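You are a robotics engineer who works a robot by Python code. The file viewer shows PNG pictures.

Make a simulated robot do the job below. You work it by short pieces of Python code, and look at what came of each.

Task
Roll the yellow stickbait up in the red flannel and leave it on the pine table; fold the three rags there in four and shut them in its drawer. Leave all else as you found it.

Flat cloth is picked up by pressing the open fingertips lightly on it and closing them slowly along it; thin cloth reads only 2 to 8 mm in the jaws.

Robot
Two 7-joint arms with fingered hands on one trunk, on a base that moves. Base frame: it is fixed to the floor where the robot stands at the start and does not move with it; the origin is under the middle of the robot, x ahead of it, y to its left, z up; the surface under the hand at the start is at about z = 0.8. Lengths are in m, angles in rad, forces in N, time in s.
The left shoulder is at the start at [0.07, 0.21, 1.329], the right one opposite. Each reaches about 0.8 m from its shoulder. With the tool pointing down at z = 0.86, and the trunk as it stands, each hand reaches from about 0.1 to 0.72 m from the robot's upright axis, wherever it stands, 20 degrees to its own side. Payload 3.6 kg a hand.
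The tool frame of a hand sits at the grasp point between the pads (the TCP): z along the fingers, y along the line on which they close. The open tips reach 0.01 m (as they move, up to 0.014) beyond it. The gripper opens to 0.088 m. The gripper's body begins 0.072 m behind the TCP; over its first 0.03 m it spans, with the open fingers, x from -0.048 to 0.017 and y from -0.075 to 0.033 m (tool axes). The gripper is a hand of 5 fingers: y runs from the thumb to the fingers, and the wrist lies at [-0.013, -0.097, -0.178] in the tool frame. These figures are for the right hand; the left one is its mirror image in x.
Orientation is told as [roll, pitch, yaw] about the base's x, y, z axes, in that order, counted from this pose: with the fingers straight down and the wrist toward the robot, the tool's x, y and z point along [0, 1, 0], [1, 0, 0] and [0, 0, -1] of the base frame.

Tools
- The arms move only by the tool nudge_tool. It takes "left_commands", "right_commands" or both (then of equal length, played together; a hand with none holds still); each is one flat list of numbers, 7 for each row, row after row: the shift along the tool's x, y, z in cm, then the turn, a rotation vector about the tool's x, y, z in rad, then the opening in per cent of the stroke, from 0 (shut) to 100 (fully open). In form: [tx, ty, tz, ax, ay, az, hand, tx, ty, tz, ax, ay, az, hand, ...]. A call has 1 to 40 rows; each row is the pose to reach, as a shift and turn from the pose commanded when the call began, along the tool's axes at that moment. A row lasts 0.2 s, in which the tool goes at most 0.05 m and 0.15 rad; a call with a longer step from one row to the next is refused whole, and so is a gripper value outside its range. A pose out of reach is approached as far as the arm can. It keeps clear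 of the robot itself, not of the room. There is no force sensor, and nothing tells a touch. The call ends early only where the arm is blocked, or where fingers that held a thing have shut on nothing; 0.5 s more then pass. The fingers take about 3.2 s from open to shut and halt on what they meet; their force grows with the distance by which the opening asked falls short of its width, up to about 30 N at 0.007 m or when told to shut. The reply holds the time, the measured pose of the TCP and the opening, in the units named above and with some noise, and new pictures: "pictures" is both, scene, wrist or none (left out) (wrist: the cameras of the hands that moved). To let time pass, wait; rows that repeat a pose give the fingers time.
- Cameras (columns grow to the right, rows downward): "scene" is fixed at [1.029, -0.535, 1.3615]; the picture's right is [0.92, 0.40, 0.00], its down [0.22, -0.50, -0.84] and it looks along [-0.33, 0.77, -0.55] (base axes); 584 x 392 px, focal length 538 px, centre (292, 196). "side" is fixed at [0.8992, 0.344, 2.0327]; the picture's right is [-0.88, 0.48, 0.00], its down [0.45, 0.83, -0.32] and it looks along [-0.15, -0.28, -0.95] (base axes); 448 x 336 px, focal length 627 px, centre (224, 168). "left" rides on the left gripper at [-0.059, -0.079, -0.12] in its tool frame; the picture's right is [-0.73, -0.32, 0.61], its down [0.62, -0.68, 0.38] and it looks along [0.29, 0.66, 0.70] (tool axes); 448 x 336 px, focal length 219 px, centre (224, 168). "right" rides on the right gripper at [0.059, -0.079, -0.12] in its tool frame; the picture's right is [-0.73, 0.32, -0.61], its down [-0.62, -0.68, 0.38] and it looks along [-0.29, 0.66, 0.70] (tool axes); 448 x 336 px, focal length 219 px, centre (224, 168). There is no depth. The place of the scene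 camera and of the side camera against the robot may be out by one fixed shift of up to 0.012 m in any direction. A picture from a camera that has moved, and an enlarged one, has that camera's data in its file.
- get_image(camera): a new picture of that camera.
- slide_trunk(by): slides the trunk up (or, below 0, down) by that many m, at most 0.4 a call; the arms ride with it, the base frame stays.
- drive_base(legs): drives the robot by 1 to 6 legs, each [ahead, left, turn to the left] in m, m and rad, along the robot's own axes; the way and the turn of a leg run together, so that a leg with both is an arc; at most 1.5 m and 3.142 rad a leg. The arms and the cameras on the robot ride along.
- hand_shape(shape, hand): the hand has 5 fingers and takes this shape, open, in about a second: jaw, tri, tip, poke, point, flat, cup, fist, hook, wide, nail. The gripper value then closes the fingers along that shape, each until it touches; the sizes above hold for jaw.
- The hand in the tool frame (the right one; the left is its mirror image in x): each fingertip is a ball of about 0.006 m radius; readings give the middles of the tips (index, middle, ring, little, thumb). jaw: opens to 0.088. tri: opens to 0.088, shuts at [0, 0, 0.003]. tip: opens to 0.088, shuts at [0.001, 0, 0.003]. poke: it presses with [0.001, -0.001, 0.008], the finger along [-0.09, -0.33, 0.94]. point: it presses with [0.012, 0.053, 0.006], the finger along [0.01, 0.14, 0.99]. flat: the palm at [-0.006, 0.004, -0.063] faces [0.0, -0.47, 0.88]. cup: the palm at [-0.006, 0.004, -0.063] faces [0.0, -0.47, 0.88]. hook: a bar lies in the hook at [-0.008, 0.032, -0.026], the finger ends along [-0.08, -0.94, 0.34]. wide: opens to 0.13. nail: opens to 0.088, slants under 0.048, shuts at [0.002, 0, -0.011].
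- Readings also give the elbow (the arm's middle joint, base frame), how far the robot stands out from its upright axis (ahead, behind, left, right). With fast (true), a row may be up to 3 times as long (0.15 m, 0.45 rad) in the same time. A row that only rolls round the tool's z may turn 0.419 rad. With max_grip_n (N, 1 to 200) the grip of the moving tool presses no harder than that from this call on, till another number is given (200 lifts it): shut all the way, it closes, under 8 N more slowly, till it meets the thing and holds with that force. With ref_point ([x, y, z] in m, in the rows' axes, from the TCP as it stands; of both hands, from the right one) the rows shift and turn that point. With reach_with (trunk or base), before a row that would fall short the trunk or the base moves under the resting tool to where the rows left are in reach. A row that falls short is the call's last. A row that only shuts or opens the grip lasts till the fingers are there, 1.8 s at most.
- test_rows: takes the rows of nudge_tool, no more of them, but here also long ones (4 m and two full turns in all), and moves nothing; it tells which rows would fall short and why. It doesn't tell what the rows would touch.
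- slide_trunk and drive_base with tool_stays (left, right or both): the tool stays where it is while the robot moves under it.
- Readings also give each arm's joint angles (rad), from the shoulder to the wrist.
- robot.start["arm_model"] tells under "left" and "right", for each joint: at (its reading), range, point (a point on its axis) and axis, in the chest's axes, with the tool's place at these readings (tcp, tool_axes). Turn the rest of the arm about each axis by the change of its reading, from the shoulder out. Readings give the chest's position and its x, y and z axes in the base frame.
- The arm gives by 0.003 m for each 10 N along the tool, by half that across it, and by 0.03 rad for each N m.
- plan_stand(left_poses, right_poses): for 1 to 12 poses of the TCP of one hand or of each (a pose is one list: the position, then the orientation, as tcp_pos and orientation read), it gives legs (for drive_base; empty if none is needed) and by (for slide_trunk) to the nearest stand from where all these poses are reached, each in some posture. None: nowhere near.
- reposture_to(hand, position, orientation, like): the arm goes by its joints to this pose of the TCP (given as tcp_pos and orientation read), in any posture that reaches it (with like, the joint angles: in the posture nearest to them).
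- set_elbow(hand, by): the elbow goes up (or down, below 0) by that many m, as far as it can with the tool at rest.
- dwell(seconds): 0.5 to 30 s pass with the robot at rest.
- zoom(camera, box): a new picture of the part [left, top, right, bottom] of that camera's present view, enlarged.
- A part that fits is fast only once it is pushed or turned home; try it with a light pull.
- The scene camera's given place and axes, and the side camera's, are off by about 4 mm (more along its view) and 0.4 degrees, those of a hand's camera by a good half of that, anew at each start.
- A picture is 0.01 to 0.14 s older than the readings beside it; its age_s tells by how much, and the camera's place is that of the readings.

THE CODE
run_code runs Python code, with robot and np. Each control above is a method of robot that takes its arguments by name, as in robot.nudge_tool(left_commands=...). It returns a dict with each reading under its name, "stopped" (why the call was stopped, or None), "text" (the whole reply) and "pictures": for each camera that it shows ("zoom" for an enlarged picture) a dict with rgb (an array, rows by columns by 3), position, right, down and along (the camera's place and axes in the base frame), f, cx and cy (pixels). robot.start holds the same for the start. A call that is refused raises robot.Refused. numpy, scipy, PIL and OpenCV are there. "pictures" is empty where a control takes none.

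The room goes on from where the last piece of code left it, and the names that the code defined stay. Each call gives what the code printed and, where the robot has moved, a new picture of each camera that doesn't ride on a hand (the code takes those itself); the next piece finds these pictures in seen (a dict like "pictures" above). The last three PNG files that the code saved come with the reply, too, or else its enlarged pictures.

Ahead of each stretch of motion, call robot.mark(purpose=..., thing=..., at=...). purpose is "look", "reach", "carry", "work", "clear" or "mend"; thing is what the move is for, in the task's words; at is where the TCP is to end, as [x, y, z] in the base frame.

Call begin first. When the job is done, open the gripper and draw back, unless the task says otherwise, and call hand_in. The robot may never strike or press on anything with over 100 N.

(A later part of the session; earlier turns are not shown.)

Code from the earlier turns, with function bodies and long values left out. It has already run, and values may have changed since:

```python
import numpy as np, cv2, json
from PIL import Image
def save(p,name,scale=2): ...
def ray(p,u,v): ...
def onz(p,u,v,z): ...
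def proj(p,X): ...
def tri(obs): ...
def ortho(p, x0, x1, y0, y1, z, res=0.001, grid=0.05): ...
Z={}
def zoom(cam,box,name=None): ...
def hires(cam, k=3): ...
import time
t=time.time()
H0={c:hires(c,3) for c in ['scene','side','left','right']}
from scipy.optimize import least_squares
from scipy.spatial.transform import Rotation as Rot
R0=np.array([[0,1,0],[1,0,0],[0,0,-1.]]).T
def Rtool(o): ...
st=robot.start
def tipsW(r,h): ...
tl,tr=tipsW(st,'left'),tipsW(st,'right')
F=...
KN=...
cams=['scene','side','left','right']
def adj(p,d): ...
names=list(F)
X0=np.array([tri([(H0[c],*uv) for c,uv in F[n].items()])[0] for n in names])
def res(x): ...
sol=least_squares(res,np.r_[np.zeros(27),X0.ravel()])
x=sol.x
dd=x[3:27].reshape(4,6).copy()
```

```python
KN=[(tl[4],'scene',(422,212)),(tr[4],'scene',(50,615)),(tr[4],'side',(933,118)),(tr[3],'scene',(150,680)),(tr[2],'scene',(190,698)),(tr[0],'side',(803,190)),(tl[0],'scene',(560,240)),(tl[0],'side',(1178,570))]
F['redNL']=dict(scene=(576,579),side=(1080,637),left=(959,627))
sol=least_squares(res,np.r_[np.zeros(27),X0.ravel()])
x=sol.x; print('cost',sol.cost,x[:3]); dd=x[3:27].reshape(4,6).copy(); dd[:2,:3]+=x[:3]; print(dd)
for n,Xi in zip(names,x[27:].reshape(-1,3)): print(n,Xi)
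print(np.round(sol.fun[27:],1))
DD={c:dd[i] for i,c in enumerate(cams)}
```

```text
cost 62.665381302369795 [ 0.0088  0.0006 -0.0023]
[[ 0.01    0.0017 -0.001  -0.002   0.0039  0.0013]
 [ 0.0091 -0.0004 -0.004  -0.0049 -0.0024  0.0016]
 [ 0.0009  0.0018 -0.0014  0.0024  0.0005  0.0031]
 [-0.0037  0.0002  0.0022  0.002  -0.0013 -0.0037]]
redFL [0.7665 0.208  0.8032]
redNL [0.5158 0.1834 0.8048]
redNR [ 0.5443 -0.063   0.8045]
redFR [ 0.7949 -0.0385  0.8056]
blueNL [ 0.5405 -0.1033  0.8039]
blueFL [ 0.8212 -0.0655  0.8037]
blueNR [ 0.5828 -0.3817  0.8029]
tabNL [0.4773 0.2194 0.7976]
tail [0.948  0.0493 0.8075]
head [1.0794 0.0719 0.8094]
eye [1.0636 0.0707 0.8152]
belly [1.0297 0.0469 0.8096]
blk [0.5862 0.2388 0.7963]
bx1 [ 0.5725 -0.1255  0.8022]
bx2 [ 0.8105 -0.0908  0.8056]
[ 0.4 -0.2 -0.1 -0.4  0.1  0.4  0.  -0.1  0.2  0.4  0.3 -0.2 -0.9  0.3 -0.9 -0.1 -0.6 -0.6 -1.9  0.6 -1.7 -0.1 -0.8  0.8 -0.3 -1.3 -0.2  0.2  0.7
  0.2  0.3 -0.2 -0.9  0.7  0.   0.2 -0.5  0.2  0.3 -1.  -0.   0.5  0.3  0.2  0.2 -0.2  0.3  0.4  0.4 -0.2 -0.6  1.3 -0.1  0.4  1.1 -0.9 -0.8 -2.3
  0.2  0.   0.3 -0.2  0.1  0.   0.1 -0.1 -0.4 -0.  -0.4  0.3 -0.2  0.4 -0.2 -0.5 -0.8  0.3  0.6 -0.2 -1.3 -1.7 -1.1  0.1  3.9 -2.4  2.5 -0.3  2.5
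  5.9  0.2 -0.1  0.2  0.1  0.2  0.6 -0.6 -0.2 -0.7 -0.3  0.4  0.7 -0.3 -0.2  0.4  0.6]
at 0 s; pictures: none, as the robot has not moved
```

```python
for n in ['bx1','bx2']: F.pop(n)
names=list(F)
X0=np.array([tri([(H0[c],*uv) for c,uv in F[n].items()])[0] for n in names])
sol=least_squares(res,np.r_[np.zeros(27),X0.ravel()])
x=sol.x; print('cost',sol.cost,x[:3]); dd=x[3:27].reshape(4,6).copy(); dd[:2,:3]+=x[:3]; print(dd)
PT={}
for n,Xi in zip(names,x[27:].reshape(-1,3)): print(n,Xi); PT[n]=Xi
DD={c:dd[i] for i,c in enumerate(cams)}
C0={c:adj(H0[c],DD[c]) for c in cams}
zt=0.799
a=onz(C0['side'],610,0,zt); b=onz(C0['side'],1155,659,zt); print(a,b,np.arctan2(a[0]-b[0],b[1]-a[1]))
a=onz(C0['scene'],14,1175,zt); b=onz(C0['scene'],557,549,zt); print(a,b,np.arctan2(a[0]-b[0],b[1]-a[1]))
a=onz(C0['scene'],1535,1175,zt); b=onz(C0['scene'],1505,696,zt); print('back',a,b,np.arctan2(a[0]-b[0],b[1]-a[1]))
a=onz(C0['side'],0,582,zt); b=onz(C0['side'],268,1007,zt); print('back',a,b,np.arctan2(a[0]-b[0],b[1]-a[1]))
a=onz(C0['right'],0,503,zt); b=onz(C0['right'],1060,972,zt); print('front R',a,b)
print('handle L',tri([(C0['right'],266,750),(C0['side'],886,333)]))
print('handle R',tri([(C0['right'],508,843),(C0['side'],792,217)]))
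print('leg foot L',onz(C0['left'],1128,775,0),onz(C0['left'],1154,757,0),'other table',onz(C0['left'],1005,755,0))
print('leg foot R',onz(C0['right'],556,898,0),onz(C0['right'],570,875,0), 'L in R',onz(C0['right'],8,660,0))
for z in (0.2,0.25,0.3,0.35): print(z,onz(C0['side'],1040,365,z),onz(C0['side'],1200,650,z),onz(C0['side'],1275,275,z),onz(C0['side'],1344,400,z))
```

```text
cost 15.010767278077662 [ 0.0061 -0.001  -0.0029]
[[ 0.0063 -0.0004 -0.0017  0.0002  0.0019 -0.0025]
 [ 0.007  -0.0018 -0.0046 -0.0036 -0.0039  0.0017]
 [ 0.0014  0.0021 -0.0015  0.0031  0.0008  0.0027]
 [-0.0028  0.0006  0.0023  0.0006 -0.0012  0.0001]]
redFL [0.7666 0.2083 0.8034]
redNL [0.5161 0.1838 0.805 ]
redNR [ 0.5447 -0.0627  0.805 ]
redFR [ 0.7945 -0.0379  0.8058]
blueNL [ 0.541  -0.103   0.8045]
blueFL [ 0.8207 -0.065   0.8037]
blueNR [ 0.5838 -0.3791  0.8051]
tabNL [0.4778 0.2199 0.7978]
tail [0.9476 0.05   0.8074]
head [1.0792 0.0722 0.8088]
eye [1.0633 0.071  0.8147]
belly [1.0293 0.0472 0.8091]
blk [0.5865 0.2392 0.7966]
[ 0.5584 -0.4114  0.799 ] [0.4781 0.2195 0.799 ] 0.1265904901356528
[ 0.5428 -0.2863  0.799 ] [0.4793 0.218  0.799 ] 0.12511171976564636
back [ 1.1141 -0.0409  0.799 ] [1.0717 0.2953 0.799 ] 0.12569107554093945
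back [ 1.14   -0.2021  0.799 ] [1.0957 0.1416 0.799 ] 0.12818469102599236
front R [0.5028 0.0242 0.799 ] [ 0.5993 -0.6134  0.799 ]
handle L (array([ 0.4916, -0.0961,  0.7269]), [array([ 2.1, -0. ]), array([1. , 0.5])])
handle R (array([ 0.5071, -0.2161,  0.7313]), [array([-3.6, -1.6]), array([-1.2, -2.4])])
leg foot L [0.5239 0.1948 0.    ] [0.5277 0.1538 0.    ] other table [0.6192 0.3155 0.    ]
leg foot R [ 0.6318 -0.6343  0.    ] [ 0.6701 -0.6422  0.    ] L in R [0.563  0.1557 0.    ]
0.2 [ 0.2007 -0.1654  0.2   ] [0.225  0.1734 0.2   ] [-0.0756 -0.1338  0.2   ] [-0.0569  0.0203  0.2   ]
0.25 [ 0.22   -0.1515  0.25  ] [0.2436 0.178  0.25  ] [-0.0488 -0.1208  0.25  ] [-0.0306  0.0291  0.25  ]
0.3 [ 0.2393 -0.1376  0.3   ] [0.2622 0.1826 0.3   ] [-0.0219 -0.1078  0.3   ] [-0.0043  0.0379  0.3   ]
0.35 [ 0.2586 -0.1237  0.35  ] [0.2809 0.1872 0.35  ] [ 0.0049 -0.0948  0.35  ] [0.0221 0.0467 0.35  ]
at 0 s; pictures: none, as the robot has not moved
```

```python
TY=0.126; TO=np.array([0.478,0.2195,0.0]); ZT=0.798
RT=Rot.from_euler('z',TY).as_matrix()
def W(u,v=None,z=None):
    p=np.array(u,float) if v is None else np.array([u,v,z],float)
    return TO+p@RT.T
def T(X): return (np.asarray(X,float)-TO)@RT
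def Ori(yaw=0,pitch=0,roll=0):
    return Rot.from_euler('xyz',[roll,pitch,yaw+TY]).as_matrix()@R0
def eul(Rm): return Rot.from_matrix(Rm@R0.T).as_euler('xyz')
AM=st['arm_model']
def fk(h,q,full=False):
    m=AM[h]; Rm=np.eye(3); t=np.zeros(3); pts=[]; axs=[]
    for i in range(7):
        a=np.array(m['axis'][i]); a=a/np.linalg.norm(a); p=np.array(m['point'][i])
        pts.append(Rm@p+t); axs.append(Rm@a)
        Ri=Rot.from_rotvec(a*(q[i]-m['at'][i])).as_matrix()
        t=Rm@(p-Ri@p)+t; Rm=Rm@Ri
    tcp=Rm@np.array(m['tcp'])+t; Rt=Rm@np.array(m['tool_axes']).T
    return (tcp,Rt,np.array(pts),np.array(axs)) if full else (tcp,Rt)
def ik(h,pT,Rw,base,zc=1.329,q0=None,tries=6):
    # pT in table frame, Rw world rotation, base=(u,v,yaw_rel)
    Rb=Rot.from_euler('z',TY+base[2]).as_matrix(); ob=W(base[0],base[1],zc)+Rb@[0.005,0,0]
    p=Rb.T@(W(pT)-ob); Rr=Rb.T@Rw
    lo,hi=np.array(AM[h]['range']).T; mid=(lo+hi)/2; best=None
    rng=np.random.default_rng(0)
    for k in range(tries):
        qs=np.array(q0 if q0 is not None else AM[h]['at']) if k==0 else lo+(hi-lo)*(0.15+0.7*rng.random(7))
        def f(q):
            a,b=fk(h,q)
            return np.r_[(a-p)*100,Rot.from_matrix(Rr.T@b).as_rotvec()*20,0.03*((q-mid)/(hi-lo)*2)**3]
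        s=least_squares(f,np.clip(qs,lo+0.04,hi-0.04),bounds=(lo+0.03,hi-0.03),max_nfev=60)
        e=np.linalg.norm(s.fun[:6])
        if best is None or e<best[0]-0.02: best=(e,s.x)
        if best[0]<0.05: break
    e,q=best
    el=T(ob+Rb@fk(h,q,True)[2][3])
    return round(e,2),np.round(q,2),round(float(np.min(np.minimum(q-lo,hi-q))),2),np.round(el,2)
def onT(p,u,v,z): return T(onz(p,u,v,z))
def orthoT(p,u0,u1,v0,v1,z,res=0.001,grid=0.05):
    us=np.arange(u1,u0,-res); vs=np.arange(v1,v0,-res)
    U,V=np.meshgrid(us,vs,indexing='ij')
    Wd=W(np.stack([U,V,np.full_like(U,z)],-1))
    uv=proj(p,Wd).astype(np.float32)
    dep=(Wd-np.array(p['position']))@np.array(p['along']); uv[dep<0.01]=-100
    im=cv2.remap(p['rgb'].astype(np.uint8),uv[...,0]-0.5,uv[...,1]-0.5,cv2.INTER_CUBIC)
    if grid:
        ov=im.copy()
        gu=np.arange(np.ceil(u0/grid)*grid,u1,grid); gv=np.arange(np.ceil(v0/grid)*grid,v1,grid)
        for x in gu:
            r=int(round((u1-x)/res)); cv2.line(ov,(0,r),(im.shape[1],r),(255,255,255),1)
        for y in gv:
            c=int(round((v1-y)/res)); cv2.line(ov,(c,0),(c,im.shape[0]),(255,255,255),1)
        im=cv2.addWeighted(im,0.8,ov,0.2,0)
        for x in gu:
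            r=int(round((u1-x)/res)); cv2.putText(im,'%.2f'%x,(2,r-2),0,0.4,(0,255,255),1,cv2.LINE_AA)
        for y in gv:
            c=int(round((v1-y)/res)); cv2.putText(im,'%.2f'%y,(c+2,12),0,0.4,(255,255,0),1,cv2.LINE_AA)
    return im
def sv(im,name): Image.fromarray(im.astype(np.uint8)).save(name)
for n in PT: print(n,T(PT[n]))
print('handle',T([0.4916,-0.0961,0.7269]),T([0.5071,-0.2161,0.7313]))
def onU(p,px,py,u):
    o,d=ray(p,px,py); o=T(o); d=d@RT; return o+d*(u-o[0])/d[0]
for u in (0.0,0.015,0.03): print(u,'drawer',onU(C0['left'],1105,655,u),onU(C0['right'],762,890,u),onU(C0['right'],0,560,u),onU(C0['right'],297,672,u),onU(C0['right'],537,778,u))
print('col',[onT(C0['scene'],35,1000,z) for z in (0.25,0.3,0.35)],onT(C0['scene'],70,992,0.28),T([0,0,0]))
sv(orthoT(C0['side'],-0.1,0.65,-0.95,0.05,0.803,0.0008),'a.png')
sv(orthoT(adj(Z['bait_d'],DD['side']),0.42,0.6,-0.28,-0.17,0.81,0.0002,0.01),'b.png')
```

```text
redFL [ 0.2849 -0.0473  0.8034]
redNL [ 0.0333 -0.0402  0.805 ]
redNR [ 0.0307 -0.2883  0.805 ]
redFR [ 0.2817 -0.2952  0.8058]
blueNL [ 0.022  -0.3279  0.8045]
blueFL [ 0.3042 -0.3253  0.8037]
blueNR [ 0.0297 -0.6071  0.8051]
tabNL [-0.0002  0.0004  0.7978]
tail [ 0.4446 -0.2272  0.8074]
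head [ 0.5779 -0.2217  0.8088]
eye [ 0.562  -0.2209  0.8147]
belly [ 0.5253 -0.2402  0.8091]
blk [0.1101 0.0059 0.7966]
handle [-0.0262 -0.3148  0.7269] [-0.0259 -0.4358  0.7313]
0.0 drawer [ 0.     -0.081   0.7342] [ 0.    -0.606  0.741] [ 0.     -0.1907  0.732 ] [ 0.     -0.3054  0.7601] [ 0.     -0.4272  0.763 ]
0.015 drawer [ 0.015  -0.0853  0.6704] [ 0.015  -0.6642  0.6789] [ 0.015  -0.1735  0.6683] [ 0.015  -0.3091  0.7015] [ 0.015  -0.453   0.7049]
0.03 drawer [ 0.03   -0.0895  0.6066] [ 0.03   -0.7225  0.6168] [ 0.03   -0.1564  0.6046] [ 0.03   -0.3128  0.6429] [ 0.03   -0.4788  0.6468]
col [array([-0.561 , -0.0457,  0.25  ]), array([-0.5151, -0.0805,  0.3   ]), array([-0.4692, -0.1153,  0.35  ])] [-0.5101 -0.0501  0.28  ] [-0.5018 -0.1577  0.    ]
at 0 s; pictures: a.png, b.png
```

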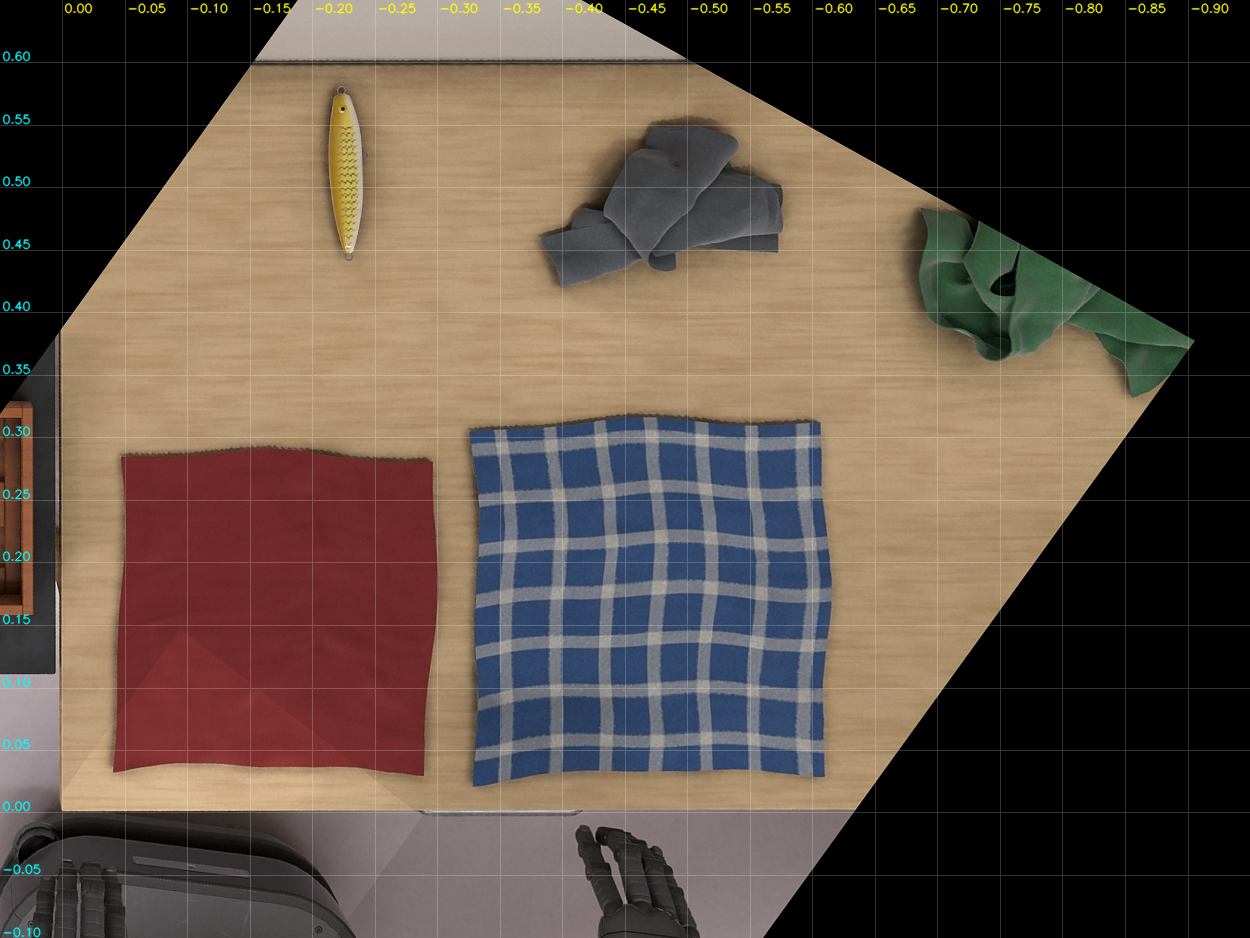

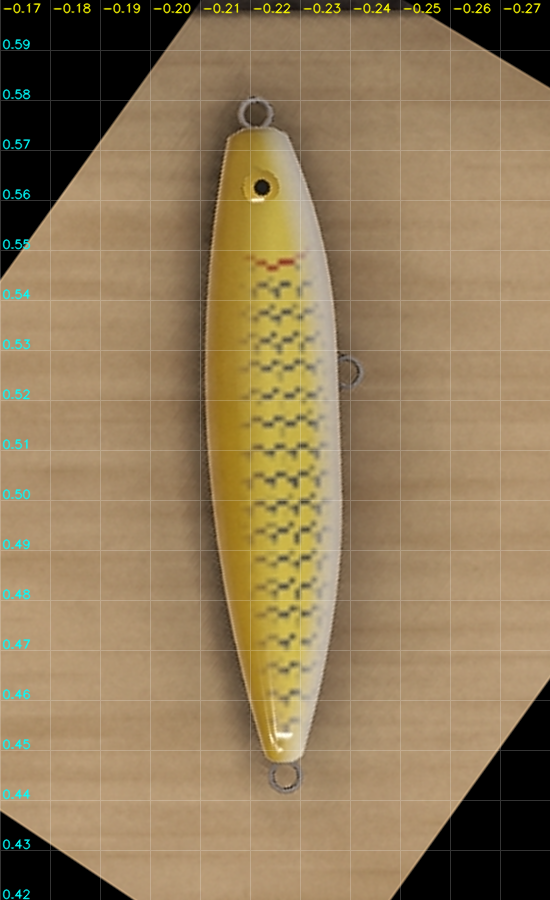

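```python
def OriL(yaw,lean_u=0,lean_v=0):
    # yaw first, then lean about the table's v axis (pitch; negative = fingers away from robot) and u axis
    return RT@Rot.from_euler('y',lean_u).as_matrix()@Rot.from_euler('x',lean_v).as_matrix()@Rot.from_euler('z',yaw).as_matrix()@R0
t=time.time()
for base in [(-0.15,-0.38,0),(-0.2,-0.38,0),(-0.25,-0.38,0)]:
  for zc in (1.329,1.23):
    for lean in (0,-0.35):
        print(base,zc,lean,ik('left',[0.511,-0.2245,0.811],OriL(-1.53,lean),base,zc,tries=2))
print(time.time()-t)
for base in [(-0.2,-0.38,0),(-0.3,-0.38,0),(-0.38,-0.38,0)]:
  for zc in (1.329,1.23):
    print(base,zc,'place',ik('left',[0.1,-0.165,0.815],Ori(0),base,zc,tries=2))
    print(base,zc,'flat0',ik('left',[0.04,-0.165,0.79],Ori(0,-0.49),base,zc,tries=2))
    print(base,zc,'flat1',ik('left',[0.33,-0.165,0.79],Ori(0,-0.49),base,zc,tries=2))
    print(base,zc,'Rpinch',ik('right',[0.045,-0.24,0.805],Ori(0),base,zc,tries=2))
    print(base,zc,'Rflip',ik('right',[0.13,-0.24,0.82],Ori(0,0.6),base,zc,tries=2))
```

```text
(-0.15, -0.38, 0) 1.329 0 (np.float64(6.64), array([ 1.05,  0.14, -1.87,  0.19,  2.6 , -0.86, -1.91]), 0.16, array([ 0.19, -0.16,  1.17]))
(-0.15, -0.38, 0) 1.329 -0.35 (np.float64(3.24), array([ 0.99,  0.15, -1.72,  0.19, -0.5 ,  0.71,  0.9 ]), 0.16, array([ 0.18, -0.15,  1.16]))
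(-0.15, -0.38, 0) 1.23 0 (np.float64(3.29), array([ 1.21,  0.15, -1.96,  0.19,  2.65, -1.08, -1.8 ]), 0.16, array([ 0.21, -0.15,  1.11]))
(-0.15, -0.38, 0) 1.23 -0.35 (np.float64(0.0), array([ 1.22,  0.31, -1.91,  0.51, -0.48,  0.76,  1.14]), 0.48, array([ 0.2 , -0.1 ,  1.12]))
(-0.2, -0.38, 0) 1.329 0 (np.float64(9.98), array([ 1.1 ,  0.12, -2.1 ,  0.19, -0.3 ,  0.77,  1.21]), 0.16, array([ 0.14, -0.16,  1.18]))
(-0.2, -0.38, 0) 1.329 -0.35 (np.float64(6.72), array([ 1.  ,  0.13, -1.58,  0.19, -0.67,  0.64,  0.94]), 0.16, array([ 0.13, -0.16,  1.16]))
(-0.2, -0.38, 0) 1.23 0 (np.float64(6.7), array([ 1.23,  0.14, -1.96,  0.19,  2.64, -0.97, -1.8 ]), 0.16, array([ 0.16, -0.15,  1.12]))
(-0.2, -0.38, 0) 1.23 -0.35 (np.float64(2.92), array([ 1.2 ,  0.14, -2.08,  0.19, -0.23,  0.82,  1.03]), 0.16, array([ 0.15, -0.15,  1.11]))
(-0.25, -0.38, 0) 1.329 0 (np.float64(13.47), array([ 1.11,  0.11, -2.02,  0.19, -0.38,  0.69,  1.22]), 0.16, array([ 0.09, -0.16,  1.18]))
(-0.25, -0.38, 0) 1.329 -0.35 (np.float64(10.35), array([ 1.07,  0.11, -2.01,  0.19, -0.19,  0.55,  0.88]), 0.16, array([ 0.09, -0.16,  1.17]))
(-0.25, -0.38, 0) 1.23 0 (np.float64(10.21), array([ 1.23,  0.13, -1.89,  0.19,  2.57, -0.87, -1.8 ]), 0.16, array([ 0.11, -0.16,  1.12]))
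(-0.25, -0.38, 0) 1.23 -0.35 (np.float64(6.57), array([ 1.23,  0.11, -2.26,  0.19, -0.02,  0.71,  1.  ]), 0.16, array([ 0.1 , -0.16,  1.11]))
1.142852544784546
(-0.2, -0.38, 0) 1.329 place (np.float64(0.0), array([ 0.2 ,  1.03, -1.37,  2.04, -0.32, -1.  ,  1.64]), 0.41, array([-0.09,  0.08,  1.15]))
(-0.2, -0.38, 0) 1.329 flat0 (np.float64(0.0), array([-0.3 ,  0.85, -1.17,  1.75, -1.37, -1.1 ,  2.18]), 0.32, array([-0.18,  0.04,  1.11]))
(-0.2, -0.38, 0) 1.329 flat1 (np.float64(0.0), array([ 0.43,  0.63, -1.29,  1.26, -0.89, -0.69,  2.07]), 0.72, array([-0.01, -0.01,  1.09]))
(-0.2, -0.38, 0) 1.329 Rpinch (np.float64(0.0), array([-0.15, -0.15, -1.15,  1.43, -0.81, -1.27,  1.28]), 0.14, array([-0.16, -0.52,  1.03]))
(-0.2, -0.38, 0) 1.329 Rflip (np.float64(0.0), array([ 0.91, -0.15, -1.83,  1.13,  0.95, -1.2 ,  1.5 ]), 0.21, array([ 0.1 , -0.52,  1.14]))
(-0.2, -0.38, 0) 1.23 place (np.float64(0.0), array([ 0.1 ,  1.18, -1.13,  2.4 , -0.14, -1.17,  1.46]), 0.12, array([-0.1 ,  0.1 ,  1.09]))
(-0.2, -0.38, 0) 1.23 flat0 (np.float64(0.0), array([-0.46,  1.04, -1.03,  2.18, -1.27, -1.15,  1.94]), 0.27, array([-0.19,  0.08,  1.06]))
(-0.2, -0.38, 0) 1.23 flat1 (np.float64(0.0), array([ 0.53,  0.85, -1.31,  1.7 , -0.55, -0.84,  1.77]), 0.57, array([-0.01,  0.04,  1.04]))
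(-0.2, -0.38, 0) 1.23 Rpinch (np.float64(0.0), array([-0.48, -0.31, -0.97,  1.76, -1.04, -1.25,  0.85]), 0.09, array([-0.24, -0.47,  0.97]))
(-0.2, -0.38, 0) 1.23 Rflip (np.float64(0.0), array([ 1.26, -0.13, -1.94,  1.45,  1.23, -1.23,  1.71]), 0.18, array([ 0.15, -0.53,  1.13]))
(-0.3, -0.38, 0) 1.329 place (np.float64(0.0), array([ 0.35,  0.91, -1.25,  1.84, -0.04, -0.9 ,  1.4 ]), 0.51, array([-0.15,  0.05,  1.14]))
(-0.3, -0.38, 0) 1.329 flat0 (np.float64(0.0), array([ 0.09,  0.85, -1.38,  1.69, -1.1 , -1.06,  2.14]), 0.35, array([-0.2 ,  0.04,  1.11]))
(-0.3, -0.38, 0) 1.329 flat1 (np.float64(0.0), array([ 0.6 ,  0.37, -1.18,  0.74, -1.08, -0.41,  2.23]), 0.7, array([-0.05, -0.09,  1.09]))
(-0.3, -0.38, 0) 1.329 Rpinch (np.float64(0.0), array([ 0.39, -0.1 , -1.47,  1.27, -0.27, -1.36,  1.53]), 0.06, array([-0.11, -0.53,  1.05]))
(-0.3, -0.38, 0) 1.329 Rflip (np.float64(0.0), array([ 0.9 , -0.36, -1.61,  0.5 ,  1.01, -1.11,  1.01]), 0.04, array([-0.01, -0.45,  1.16]))
(-0.3, -0.38, 0) 1.23 place (np.float64(0.0), array([ 0.62,  1.09, -1.39,  2.17,  0.15, -1.09,  1.42]), 0.33, array([-0.13,  0.09,  1.1 ]))
(-0.3, -0.38, 0) 1.23 flat0 (np.float64(0.0), array([-0.05,  1.04, -1.17,  2.12, -0.96, -1.09,  1.86]), 0.33, array([-0.22,  0.08,  1.05]))
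(-0.3, -0.38, 0) 1.23 flat1 (np.float64(0.0), array([ 0.68,  0.65, -1.26,  1.31, -0.44, -0.62,  1.68]), 0.79, array([-0.06, -0.01,  1.03]))
(-0.3, -0.38, 0) 1.23 Rpinch (np.float64(0.0), array([ 1.35, -0.32, -2.25,  1.62,  0.73, -1.38,  2.32]), 0.03, array([ 0.04, -0.47,  1.15]))
(-0.3, -0.38, 0) 1.23 Rflip (np.float64(0.0), array([ 1.23, -0.18, -1.84,  1.03,  1.33, -1.22,  1.31]), 0.19, array([ 0.05, -0.51,  1.12]))
(-0.38, -0.38, 0) 1.329 place (np.float64(0.0), array([ 0.63,  0.81, -1.41,  1.6 ,  0.15, -0.8 ,  1.36]), 0.61, array([-0.17,  0.03,  1.14]))
(-0.38, -0.38, 0) 1.329 flat0 (np.float64(0.0), array([ 0.26,  0.79, -1.38,  1.57, -0.97, -0.93,  2.11]), 0.48, array([-0.24,  0.03,  1.1 ]))
(-0.38, -0.38, 0) 1.329 flat1 (np.float64(3.41), array([ 0.8 ,  0.11, -1.2 ,  0.19, -1.62, -0.25,  2.81]), 0.16, array([-0.08, -0.16,  1.12]))
(-0.38, -0.38, 0) 1.329 Rpinch (np.float64(0.0), array([ 0.73, -0.17, -1.72,  1.04,  0.11, -1.19,  1.67]), 0.22, array([-0.11, -0.51,  1.1 ]))
(-0.38, -0.38, 0) 1.329 Rflip (np.float64(3.66), array([ 0.96, -0.37, -1.57,  0.34,  1.08, -0.98,  0.86]), 0.03, array([-0.08, -0.45,  1.17]))
(-0.38, -0.38, 0) 1.23 place (np.float64(0.0), array([ 0.78,  0.96, -1.4 ,  1.91,  0.33, -1.  ,  1.28]), 0.42, array([-0.16,  0.07,  1.09]))
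(-0.38, -0.38, 0) 1.23 flat0 (np.float64(0.0), array([ 0.31,  1.  , -1.35,  1.99, -0.75, -1.04,  1.86]), 0.38, array([-0.24,  0.07,  1.05]))
(-0.38, -0.38, 0) 1.23 flat1 (np.float64(0.0), array([ 0.82,  0.4 , -1.2 ,  0.8 , -0.46, -0.36,  1.66]), 0.77, array([-0.09, -0.08,  1.04]))
(-0.38, -0.38, 0) 1.23 Rpinch (np.float64(0.0), array([ 1.19, -0.16, -2.02,  1.42,  0.58, -1.34,  1.95]), 0.07, array([-0.04, -0.52,  1.11]))
(-0.38, -0.38, 0) 1.23 Rflip (np.float64(0.8), array([ 1.14, -0.37, -1.57,  0.44,  1.21, -1.22,  0.88]), 0.03, array([-0.06, -0.45,  1.12]))
at 0 s; pictures: none, as the robot has not moved
```

```python
for z in (0.15,0.25,0.3): print(z,[np.round(onz(C0['side'],a,b,z),3) for a,b in [(1300,170),(1344,172),(1060,300),(1018,400),(1170,660),(1220,685),(1344,652)]])
for base in [(-0.13,-0.41,0),(-0.16,-0.41,0),(-0.16,-0.41,-0.15)]:
  for zc in (1.2,1.15):
    for lean in (0,-0.2,-0.35):
        print(base,zc,lean,ik('left',[0.508,-0.2245,0.815],OriL(-1.53,lean),base,zc,tries=1))
for lean in (0,-0.2,-0.35):
  Rp=Rot.from_euler('z',1.53).as_matrix()@OriL(-1.53,lean)
  for zc in (1.2,1.3):
    print('place',lean,zc,ik('left',[0.14,-0.165,0.82],Rp,(-0.33,-0.2,0),zc,tries=2))
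print(proj(C0['scene'],W(-0.15,-0.41,0.8))/3,proj(C0['side'],W(-0.15,-0.41,0.8))/3,proj(C0['side'],W(-0.05,-0.41,1.0))/3)
print(robot.plan_stand(left_poses=[list(W(0.508,-0.2245,0.815))+list(eul(OriL(-1.53,-0.2)))])['text'])
```

```text
0.15 [array([-0.201, -0.241,  0.15 ]), array([-0.243, -0.216,  0.15 ]), array([ 0.121, -0.234,  0.15 ]), array([ 0.224, -0.156,  0.15 ]), array([0.239, 0.163, 0.15 ]), array([0.209, 0.209, 0.15 ]), array([0.078, 0.241, 0.15 ])]
0.25 [array([-0.142, -0.21 ,  0.25 ]), array([-0.182, -0.186,  0.25 ]), array([ 0.163, -0.204,  0.25 ]), array([ 0.26 , -0.129,  0.25 ]), array([0.275, 0.172, 0.25 ]), array([0.246, 0.216, 0.25 ]), array([0.122, 0.246, 0.25 ])]
0.3 [array([-0.113, -0.195,  0.3  ]), array([-0.151, -0.171,  0.3  ]), array([ 0.184, -0.188,  0.3  ]), array([ 0.278, -0.116,  0.3  ]), array([0.292, 0.177, 0.3  ]), array([0.265, 0.22 , 0.3  ]), array([0.144, 0.249, 0.3  ])]
(-0.13, -0.41, 0) 1.2 0 (np.float64(1.07), array([ 1.26,  0.21, -1.95,  0.19,  2.64, -1.22, -1.81]), 0.16, array([ 0.23, -0.16,  1.1 ]))
(-0.13, -0.41, 0) 1.2 -0.2 (np.float64(0.0), array([ 1.22,  0.45, -1.64,  0.68,  2.28, -0.94, -1.73]), 0.47, array([ 0.21, -0.09,  1.1 ]))
(-0.13, -0.41, 0) 1.2 -0.35 (np.float64(0.0), array([ 1.21,  0.58, -1.67,  0.92,  2.26, -0.72, -1.74]), 0.61, array([ 0.2 , -0.06,  1.1 ]))
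(-0.13, -0.41, 0) 1.15 0 (np.float64(0.0), array([ 1.27,  0.23, -1.29,  0.23,  1.96, -1.37, -1.69]), 0.05, array([ 0.24, -0.16,  1.07]))
(-0.13, -0.41, 0) 1.15 -0.2 (np.float64(0.0), array([ 1.28,  0.55, -1.57,  0.86,  2.15, -0.97, -1.56]), 0.44, array([ 0.21, -0.06,  1.07]))
(-0.13, -0.41, 0) 1.15 -0.35 (np.float64(0.0), array([ 1.28,  0.65, -1.62,  1.07,  2.13, -0.76, -1.58]), 0.65, array([ 0.19, -0.04,  1.08]))
(-0.16, -0.41, 0) 1.2 0 (np.float64(3.07), array([ 1.26,  0.2 , -1.92,  0.19,  2.6 , -1.16, -1.8 ]), 0.16, array([ 0.2 , -0.17,  1.1 ]))
(-0.16, -0.41, 0) 1.2 -0.2 (np.float64(0.76), array([ 1.25,  0.2 , -1.99,  0.19,  2.74, -1.08, -1.96]), 0.13, array([ 0.2 , -0.16,  1.09]))
(-0.16, -0.41, 0) 1.2 -0.35 (np.float64(0.0), array([ 1.18,  0.41, -1.55,  0.59,  2.25, -0.87, -1.87]), 0.54, array([ 0.18, -0.1 ,  1.09]))
(-0.16, -0.41, 0) 1.15 0 (np.float64(2.03), array([ 1.32,  0.21, -1.63,  0.19,  2.29, -1.28, -1.72]), 0.14, array([ 0.21, -0.16,  1.07]))
(-0.16, -0.41, 0) 1.15 -0.2 (np.float64(0.0), array([ 1.26,  0.34, -1.43,  0.45,  2.1 , -1.13, -1.73]), 0.28, array([ 0.2 , -0.13,  1.06]))
(-0.16, -0.41, 0) 1.15 -0.35 (np.float64(0.0), array([ 1.27,  0.52, -1.56,  0.81,  2.17, -0.87, -1.7 ]), 0.55, array([ 0.18, -0.07,  1.07]))
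(-0.16, -0.41, -0.15) 1.2 0 (np.float64(1.15), array([ 1.24,  0.37, -1.95,  0.19,  2.68, -1.23, -1.83]), 0.16, array([ 0.23, -0.17,  1.1 ]))
(-0.16, -0.41, -0.15) 1.2 -0.2 (np.float64(0.0), array([ 1.37,  0.56, -2.15,  0.66, -0.27,  0.87,  1.21]), 0.41, array([ 0.22, -0.11,  1.13]))
(-0.16, -0.41, -0.15) 1.2 -0.35 (np.float64(0.0), array([ 1.42,  0.67, -2.19,  0.91, -0.22,  0.63,  1.08]), 0.38, array([ 0.21, -0.08,  1.15]))
(-0.16, -0.41, -0.15) 1.15 0 (np.float64(0.08), array([ 1.32,  0.38, -1.85,  0.2 ,  2.56, -1.34, -1.76]), 0.08, array([ 0.24, -0.17,  1.07]))
(-0.16, -0.41, -0.15) 1.15 -0.2 (np.float64(0.0), array([ 1.25,  0.71, -1.53,  0.85,  2.18, -0.99, -1.6 ]), 0.43, array([ 0.21, -0.07,  1.07]))
(-0.16, -0.41, -0.15) 1.15 -0.35 (np.float64(0.0), array([ 1.32,  0.81, -1.72,  1.06,  2.29, -0.73, -1.67]), 0.58, array([ 0.19, -0.05,  1.09]))
place 0 1.2 (np.float64(0.0), array([ 1.36,  0.42, -2.01,  1.89,  0.51, -1.25,  1.86]), 0.16, array([0.02, 0.11, 1.13]))
place 0 1.3 (np.float64(0.0), array([ 0.7 ,  0.41, -1.46,  1.61,  0.11, -1.21,  1.43]), 0.21, array([-0.07,  0.11,  1.08]))
place -0.2 1.2 (np.float64(0.0), array([ 1.53,  0.19, -2.22,  1.82,  0.7 , -1.31,  1.93]), 0.1, array([0.05, 0.05, 1.17]))
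place -0.2 1.3 (np.float64(0.0), array([ 1.05,  0.26, -1.94,  1.53,  0.33, -1.32,  1.69]), 0.09, array([-0.  ,  0.06,  1.14]))
place -0.35 1.2 (np.float64(0.0), array([ 1.64, -0.01, -2.38,  1.75,  0.88, -1.3 ,  1.97]), 0.12, array([ 0.05, -0.01,  1.2 ]))
place -0.35 1.3 (np.float64(0.0), array([ 1.21,  0.08, -2.2 ,  1.45,  0.54, -1.35,  1.79]), 0.06, array([0.02, 0.01, 1.18]))
[-33.9076 310.1668] [316.7585  36.2561] [289.6302   8.1701]
legs: [[0.45, -0.15, 0.0]]
by: -0.2
at 0 s; pictures: scene, side
```

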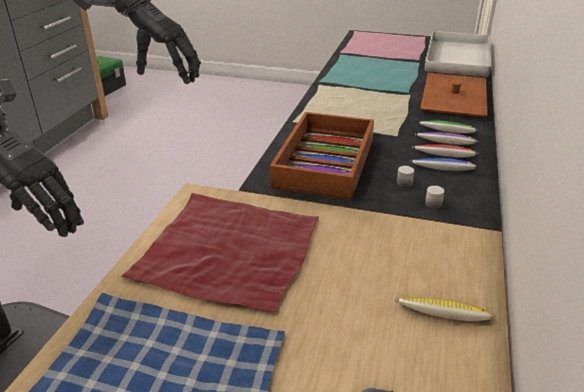

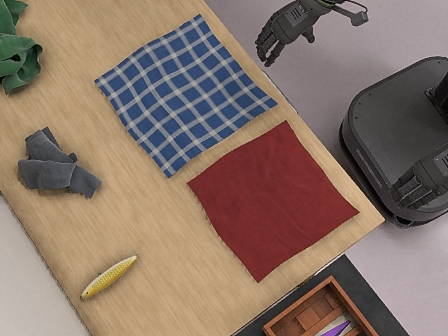

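```python
from scipy.interpolate import PchipInterpolator
CMD={}; LAST={'r':st}
def meas(h,r=None):
    r=r or LAST['r']; return T(r[h+'_tcp_pos']),Rtool(r[h+'_orientation'])
def sync(r,hands=('left','right')):
    LAST['r']=r
    for h in hands:
        p,Rm=meas(h,r); g=CMD[h][2] if h in CMD else 100.
        CMD[h]=[p,Rm,g]
sync(st)
def baseT(r=None):
    r=r or LAST['r']; b=r['robot x, y, heading']; q=T([b[0],b[1],0]); return np.array([q[0],q[1],b[2]-TY])
def rep(r=None):
    r=r or LAST['r']
    print('t',r['time'],'stopped',r['stopped'],'base',baseT(r),'chest z',r['chest position'][2])
    for h in ('left','right'):
        p,Rm=meas(h,r); e=eul(Rm); e[2]-=TY
        print(' ',h,p,'rpy',np.round(e,3),'w',r[h+'_grip_width'],'err mm',np.round((p-CMD[h][0])*1000,1),'ang',round(np.linalg.norm(Rot.from_matrix(CMD[h][1].T@Rm).as_rotvec()),3),'q',np.round(r[h+'_joint angles'],2))
def tipsT(h,r=None): return T(tipsW(r or LAST['r'],h))
def plan(L=None,R=None,v=0.04,w=0.13,ease=True,start=None):
    start=start or CMD
    wps={h:x for h,x in (('left',L),('right',R)) if x is not None}
    n=len(next(iter(wps.values()))); K={}
    for h,x in wps.items():
        assert len(x)==n
        cur=list(start[h]); ks=[cur]
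        for wp in x:
            wp=list(wp)+[None]*(3-len(wp))
            cur=[np.array(wp[0],float) if wp[0] is not None else cur[0], wp[1] if wp[1] is not None else cur[1], wp[2] if wp[2] is not None else cur[2]]
            ks.append(cur)
        K[h]=ks
    vs=np.broadcast_to(v,(n,)); s=[0]
    for i in range(n):
        c=0.3
        for h,ks in K.items():
            c=max(c,np.linalg.norm(ks[i+1][0]-ks[i][0])/vs[i],np.linalg.norm(Rot.from_matrix(ks[i][1].T@ks[i+1][1]).as_rotvec())/w,abs(ks[i+1][2]-ks[i][2])/7)
        s.append(s[-1]+c)
    s=np.array(s); N=int(np.ceil(s[-1]+(1.5 if ease else 0)))
    while True:
        tt=np.arange(1,N+1)/N
        if ease and N>=4:
            vel=np.ones(N); vel[0]=0.45; vel[-1]=0.4
            if N>=7: vel[1]=0.85; vel[-2]=0.8
            tt=np.cumsum(vel)/vel.sum()
        ss=tt*s[-1]; out={}; ok=True
        for h,ks in K.items():
            P_=PchipInterpolator(s,np.array([k[0] for k in ks]))(ss)
            G=np.interp(ss,s,[k[2] for k in ks])
            from scipy.spatial.transform import Slerp
            Rs=Slerp(s,Rot.from_matrix(np.array([k[1] for k in ks])))(np.clip(ss,0,s[-1])).as_matrix()
            seq=[[P_[i],Rs[i],float(G[i])] for i in range(N)]
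            prev=ks[0]
            for q in seq:
                if np.linalg.norm(q[0]-prev[0])>0.0485 or np.linalg.norm(Rot.from_matrix(prev[1].T@q[1]).as_rotvec())>0.146: ok=False
                prev=q
            out[h]=seq
        if ok: return out
        N+=1
def rows_of(h,seq,start=None):
    p0,R0_,_=(start or CMD)[h]; out=[]
    for p,Rm,g in seq:
        out+=list(R0_.T@(RT@(p-p0))*100)+list(Rot.from_matrix(R0_.T@Rm).as_rotvec())+[min(100,max(0,g))]
    return [float(round(a,5)) for a in out]
def test(pl):
    n=len(next(iter(pl.values()))); idx=np.unique(np.linspace(0,n-1,min(n,40)).round().astype(int))
    r=robot.test_rows(**{h+'_commands':rows_of(h,[s[i] for i in idx]) for h,s in pl.items()}); print(n,'rows:',r['text']); return r
def run(pl,quiet=False,**kw):
    n=len(next(iter(pl.values())))
    for a in range(0,n,40):
        r=robot.nudge_tool(**{h+'_commands':rows_of(h,s[a:a+40]) for h,s in pl.items()},**kw)
        LAST['r']=r
        for h,s in pl.items(): CMD[h]=list(s[a:a+40][-1])
        if r['stopped']:
            print('STOPPED',r['text']); rep(r); sync(r,list(pl)); return r
    if not quiet: rep(r)
    return r
def go(L=None,R=None,v=0.04,w=0.13,ease=True,quiet=False,**kw): return run(plan(L,R,v,w,ease),quiet,**kw)
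def mark(purpose,thing,p): robot.mark(purpose=purpose,thing=thing,at=[float(round(a,4)) for a in W(p)])
def drive(u,v,yaw,**kw):
    b=baseT(); d=np.array([u-b[0],v-b[1]]); dth=yaw-b[2]
    c,s_=np.cos(b[2]),np.sin(b[2]); dl=np.array([c*d[0]+s_*d[1],-s_*d[0]+c*d[1]])
    if abs(dth)>0.01:
        A=np.array([[np.sin(dth),-(1-np.cos(dth))],[1-np.cos(dth),np.sin(dth)]])/dth; dl=np.linalg.solve(A,dl)
    else: dth=0
    r=robot.drive_base(legs=[[float(dl[0]),float(dl[1]),float(dth)]],**kw); sync(r); rep(r); return r
def trunk(by,**kw):
    r=robot.slide_trunk(by=float(by),**kw); sync(r); rep(r); return r
def cam(c,k=1):
    return adj(hires(c,k) if k>1 else robot.get_image(camera=c)['pictures'][c],DD[c] if c in('scene','side') else np.zeros(6))
def zoomT(c,p,half=0.08):
    b=cam(c); uv=proj(b,W(p)); d=(W(p)-b['position'])@b['along']; hw=half*b['f']/d
    H_,W_=b['rgb'].shape[:2]; hw=min(max(hw,H_/12),H_/2); ww=hw*W_/H_
    cx=min(max(uv[0],ww),W_-ww); cy=min(max(uv[1],hw),H_-hw)
    z=zoom(c,[max(0,cx-ww),max(0,cy-hw),min(W_,cx+ww),min(H_,cy+hw)])
    return adj(z,DD[c] if c in('scene','side') else np.zeros(6))
mark('reach','yellow stickbait',[0.508,-0.2245,0.816])
r=drive(-0.135,-0.39,baseT()[2])
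print(r['text'])
```

```text
t 3.3 stopped None base [-0.136  -0.3949 -0.13  ] chest z 1.3293
  left [ 0.3563 -0.2406  1.025 ] rpy [-0.002  0.003 -0.124] w 0.0878 err mm [0. 0. 0.] ang 0.0 q [ 1.07  1.09 -1.44  2.2   0.57 -1.2   1.27]
  right [ 0.3569 -0.5879  0.9597] rpy [ 0.002  0.003 -0.124] w 0.0878 err mm [0. 0. 0.] ang 0.0 q [ 0.99  0.75 -1.48  1.89  0.44 -1.2   1.33]
time: 3.3
left_tcp_pos: [0.8617, 0.0256, 1.025]
left_orientation: [-0.002, 0.003, 0.002]
left_grip_width: 0.0878
left_shape: jaw
left_fingertips: [[-0.0047, 0.0486, 0.0018], [0.0088, 0.0495, 0.0036], [0.0227, 0.0505, 0.0006], [0.0359, 0.0488, -0.0164], [-0.0004, -0.0496, 0.0008]]
left_joint angles: [1.066, 1.093, -1.445, 2.196, 0.574, -1.197, 1.274]
left_elbow: [0.61, 0.284, 1.252]
right_tcp_pos: [0.906, -0.3189, 0.9597]
right_orientation: [0.002, 0.003, 0.002]
right_grip_width: 0.0878
right_shape: jaw
right_fingertips: [[0.0052, 0.0492, 0.0018], [-0.0094, 0.0506, 0.0032], [-0.0232, 0.051, 0.0004], [-0.036, 0.0475, -0.0164], [0.0, -0.05, 0.001]]
right_joint angles: [0.993, 0.752, -1.48, 1.892, 0.44, -1.201, 1.332]
right_elbow: [0.669, -0.584, 1.198]
trunk travel left (down, up): [-0.865, 0.075]
robot x, y, heading: [0.3927, -0.1894, -0.004]
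stands out: [0.58, 0.27, 0.53, 0.46]
chest position: [0.3971, -0.1856, 1.3293]
chest axes: [[1.0, 0.0017, -0.0033], [-0.0017, 1.0, -0.0001], [0.0033, 0.0001, 1.0]]
at 3 s; pictures: scene, side
```

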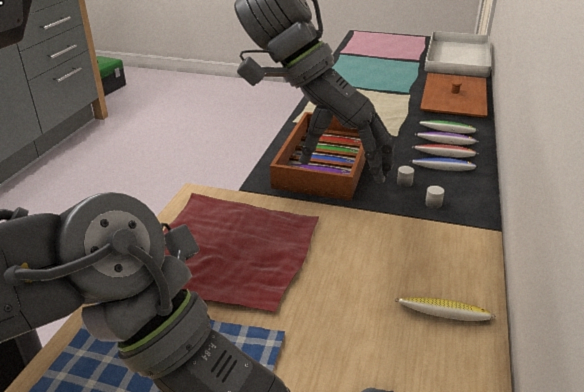

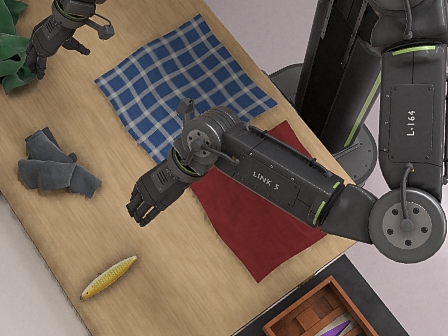

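```python
H1={c:cam(c,3) for c in ['left','right']}
sv(H1['left']['rgb'],'a.png'); sv(H1['right']['rgb'],'b.png')
print(proj(H1['left'],PT['tail']),proj(H1['left'],PT['head']),proj(H1['right'],PT['tail']),proj(H1['right'],PT['head']))
```

```text
[831.9183 625.5526] [714.971  492.1058] [-620.0985 -122.3903] [-154.5685 -196.749 ]
at 3 s; pictures: a.png, b.png
```

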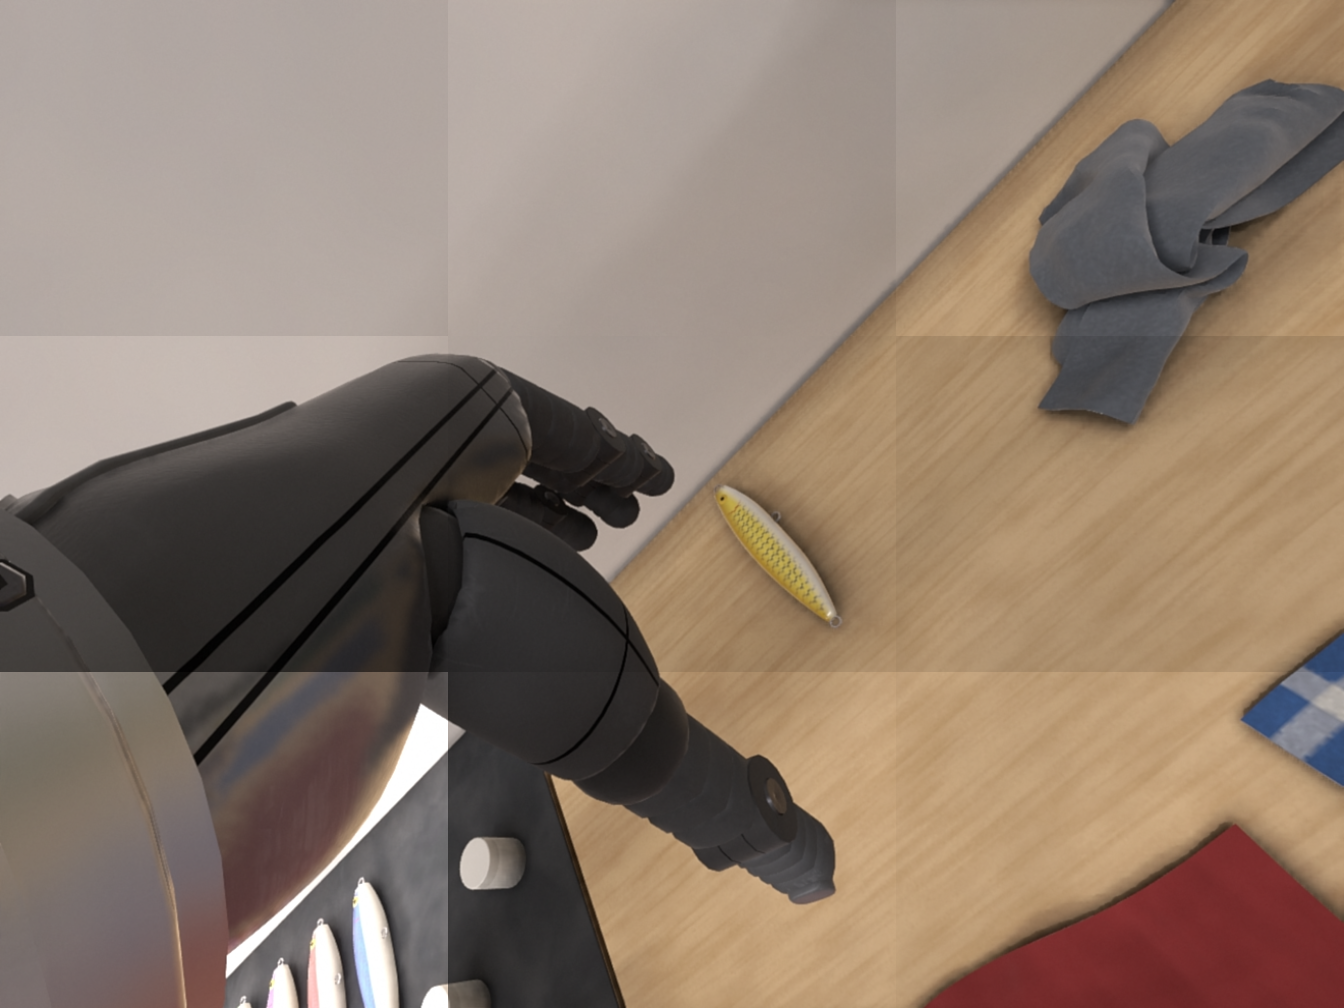

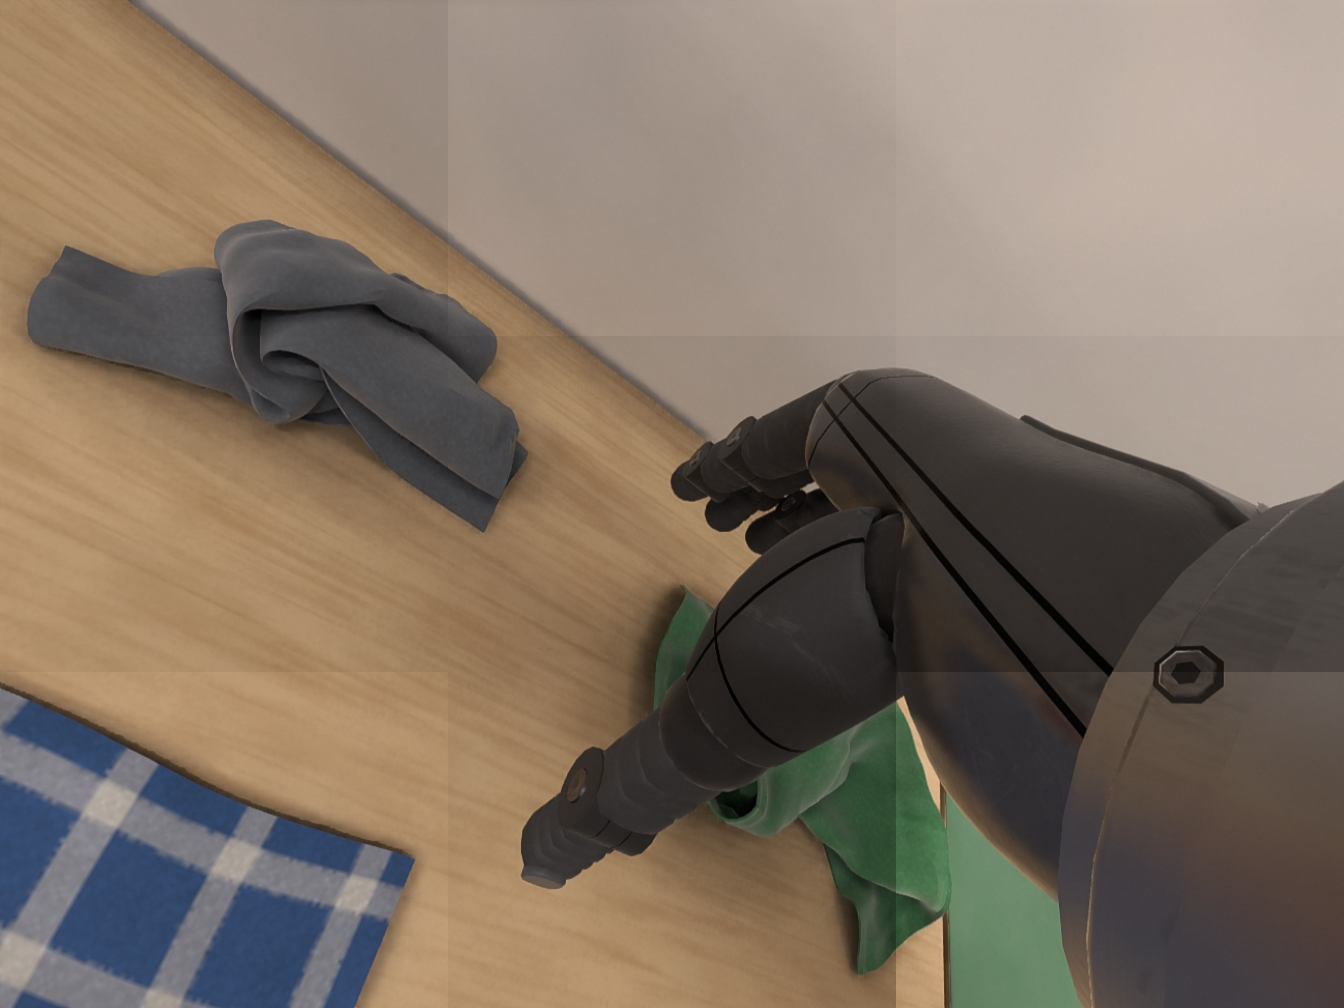

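```python
print('table right end',onT(H1['right'],941,790,ZT),onT(H1['right'],944,1000,ZT),'blueFR',onT(H1['right'],414,859,0.804))
print(ik('right',CMD['right'][0],CMD['right'][1],baseT(),1.2,q0=LAST['r']['right_joint angles'],tries=1))
r=trunk(-0.13,tool_stays='right')
Rg=OriL(-1.53,-0.2)
pl=plan(L=[([0.495,-0.2245,0.868],Rg,58),([0.508,-0.2245,0.817],Rg,58)],v=[0.04,0.02])
test(pl)
```

```text
table right end [ 0.4611 -0.9371  0.798 ] [ 0.3408 -0.936   0.798 ] blueFR [ 0.3153 -0.6059  0.804 ]
(np.float64(0.0), array([ 1.71,  0.75, -1.95,  2.06,  0.85, -1.16,  1.53]), 0.25, array([ 0.12, -0.83,  1.22]))
t 6.0 stopped None base [-0.1359 -0.395  -0.13  ] chest z 1.1998
  left [ 0.3552 -0.24    0.8954] rpy [ 0.     0.002 -0.124] w 0.0878 err mm [0. 0. 0.] ang 0.0 q [ 1.07  1.09 -1.45  2.2   0.57 -1.2   1.28]
  right [ 0.3564 -0.5878  0.9606] rpy [ 0.     0.003 -0.124] w 0.0878 err mm [0. 0. 0.] ang 0.0 q [ 1.25  0.81 -1.4   2.08  0.74 -1.42  1.27]
16 rows: every row is in reach
left fingertips at the last pose, as now bent (base frame): [[1.013, 0.011, 0.815], [1.027, 0.012, 0.817], [1.04, 0.015, 0.823], [1.049, 0.018, 0.841], [1.001, 0.109, 0.816]]
at 6 s; pictures: scene, side
```

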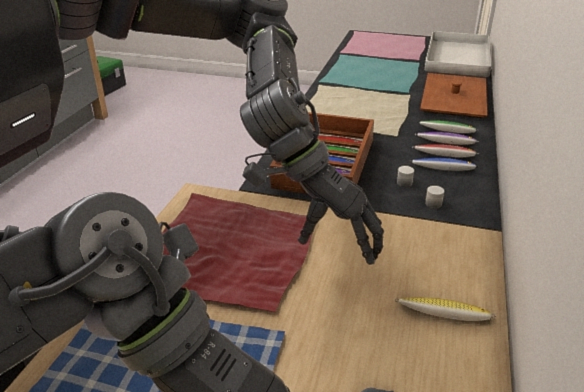

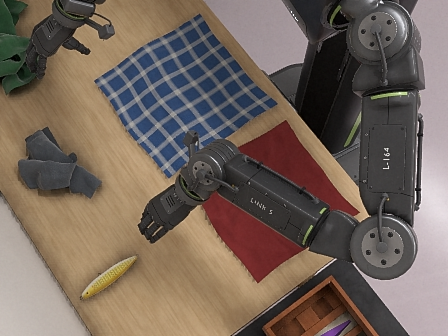

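```python
mark('reach','yellow stickbait',[0.508,-0.2245,0.817])
r=run(pl)
print(r['left_fingertips']); print(tipsT('left'))
p=cam('left',2); sv(p['rgb'],'a.png')
sv(zoomT('scene',[0.51,-0.22,0.82],0.07)['rgb'],'b.png')
```

```text
t 10.3 stopped None base [-0.1359 -0.395  -0.13  ] chest z 1.1986
  left [ 0.5076 -0.2253  0.8173] rpy [ 0.201 -0.005 -1.531] w 0.0521 err mm [-0.4 -0.8  0.3] ang 0.003 q [ 1.09  0.68 -1.36  0.94  1.98 -0.92 -1.53]
  right [ 0.3566 -0.588   0.9602] rpy [ 0.     0.003 -0.124] w 0.0878 err mm [ 0.3 -0.1 -0.4] ang 0.0 q [ 1.25  0.81 -1.4   2.08  0.74 -1.42  1.27]
[[-0.0049, 0.0307, 0.0034], [0.0092, 0.0319, 0.0031], [0.0229, 0.0333, 0.0002], [0.036, 0.0332, -0.0117], [0.0, -0.0311, 0.0046]]
[[ 0.5047 -0.2561  0.8131]
 [ 0.5185 -0.2568  0.8163]
 [ 0.5314 -0.2576  0.8218]
 [ 0.5418 -0.257   0.8361]
 [ 0.5073 -0.1942  0.8126]]
at 10 s; pictures: scene, side, a.png, b.png
```

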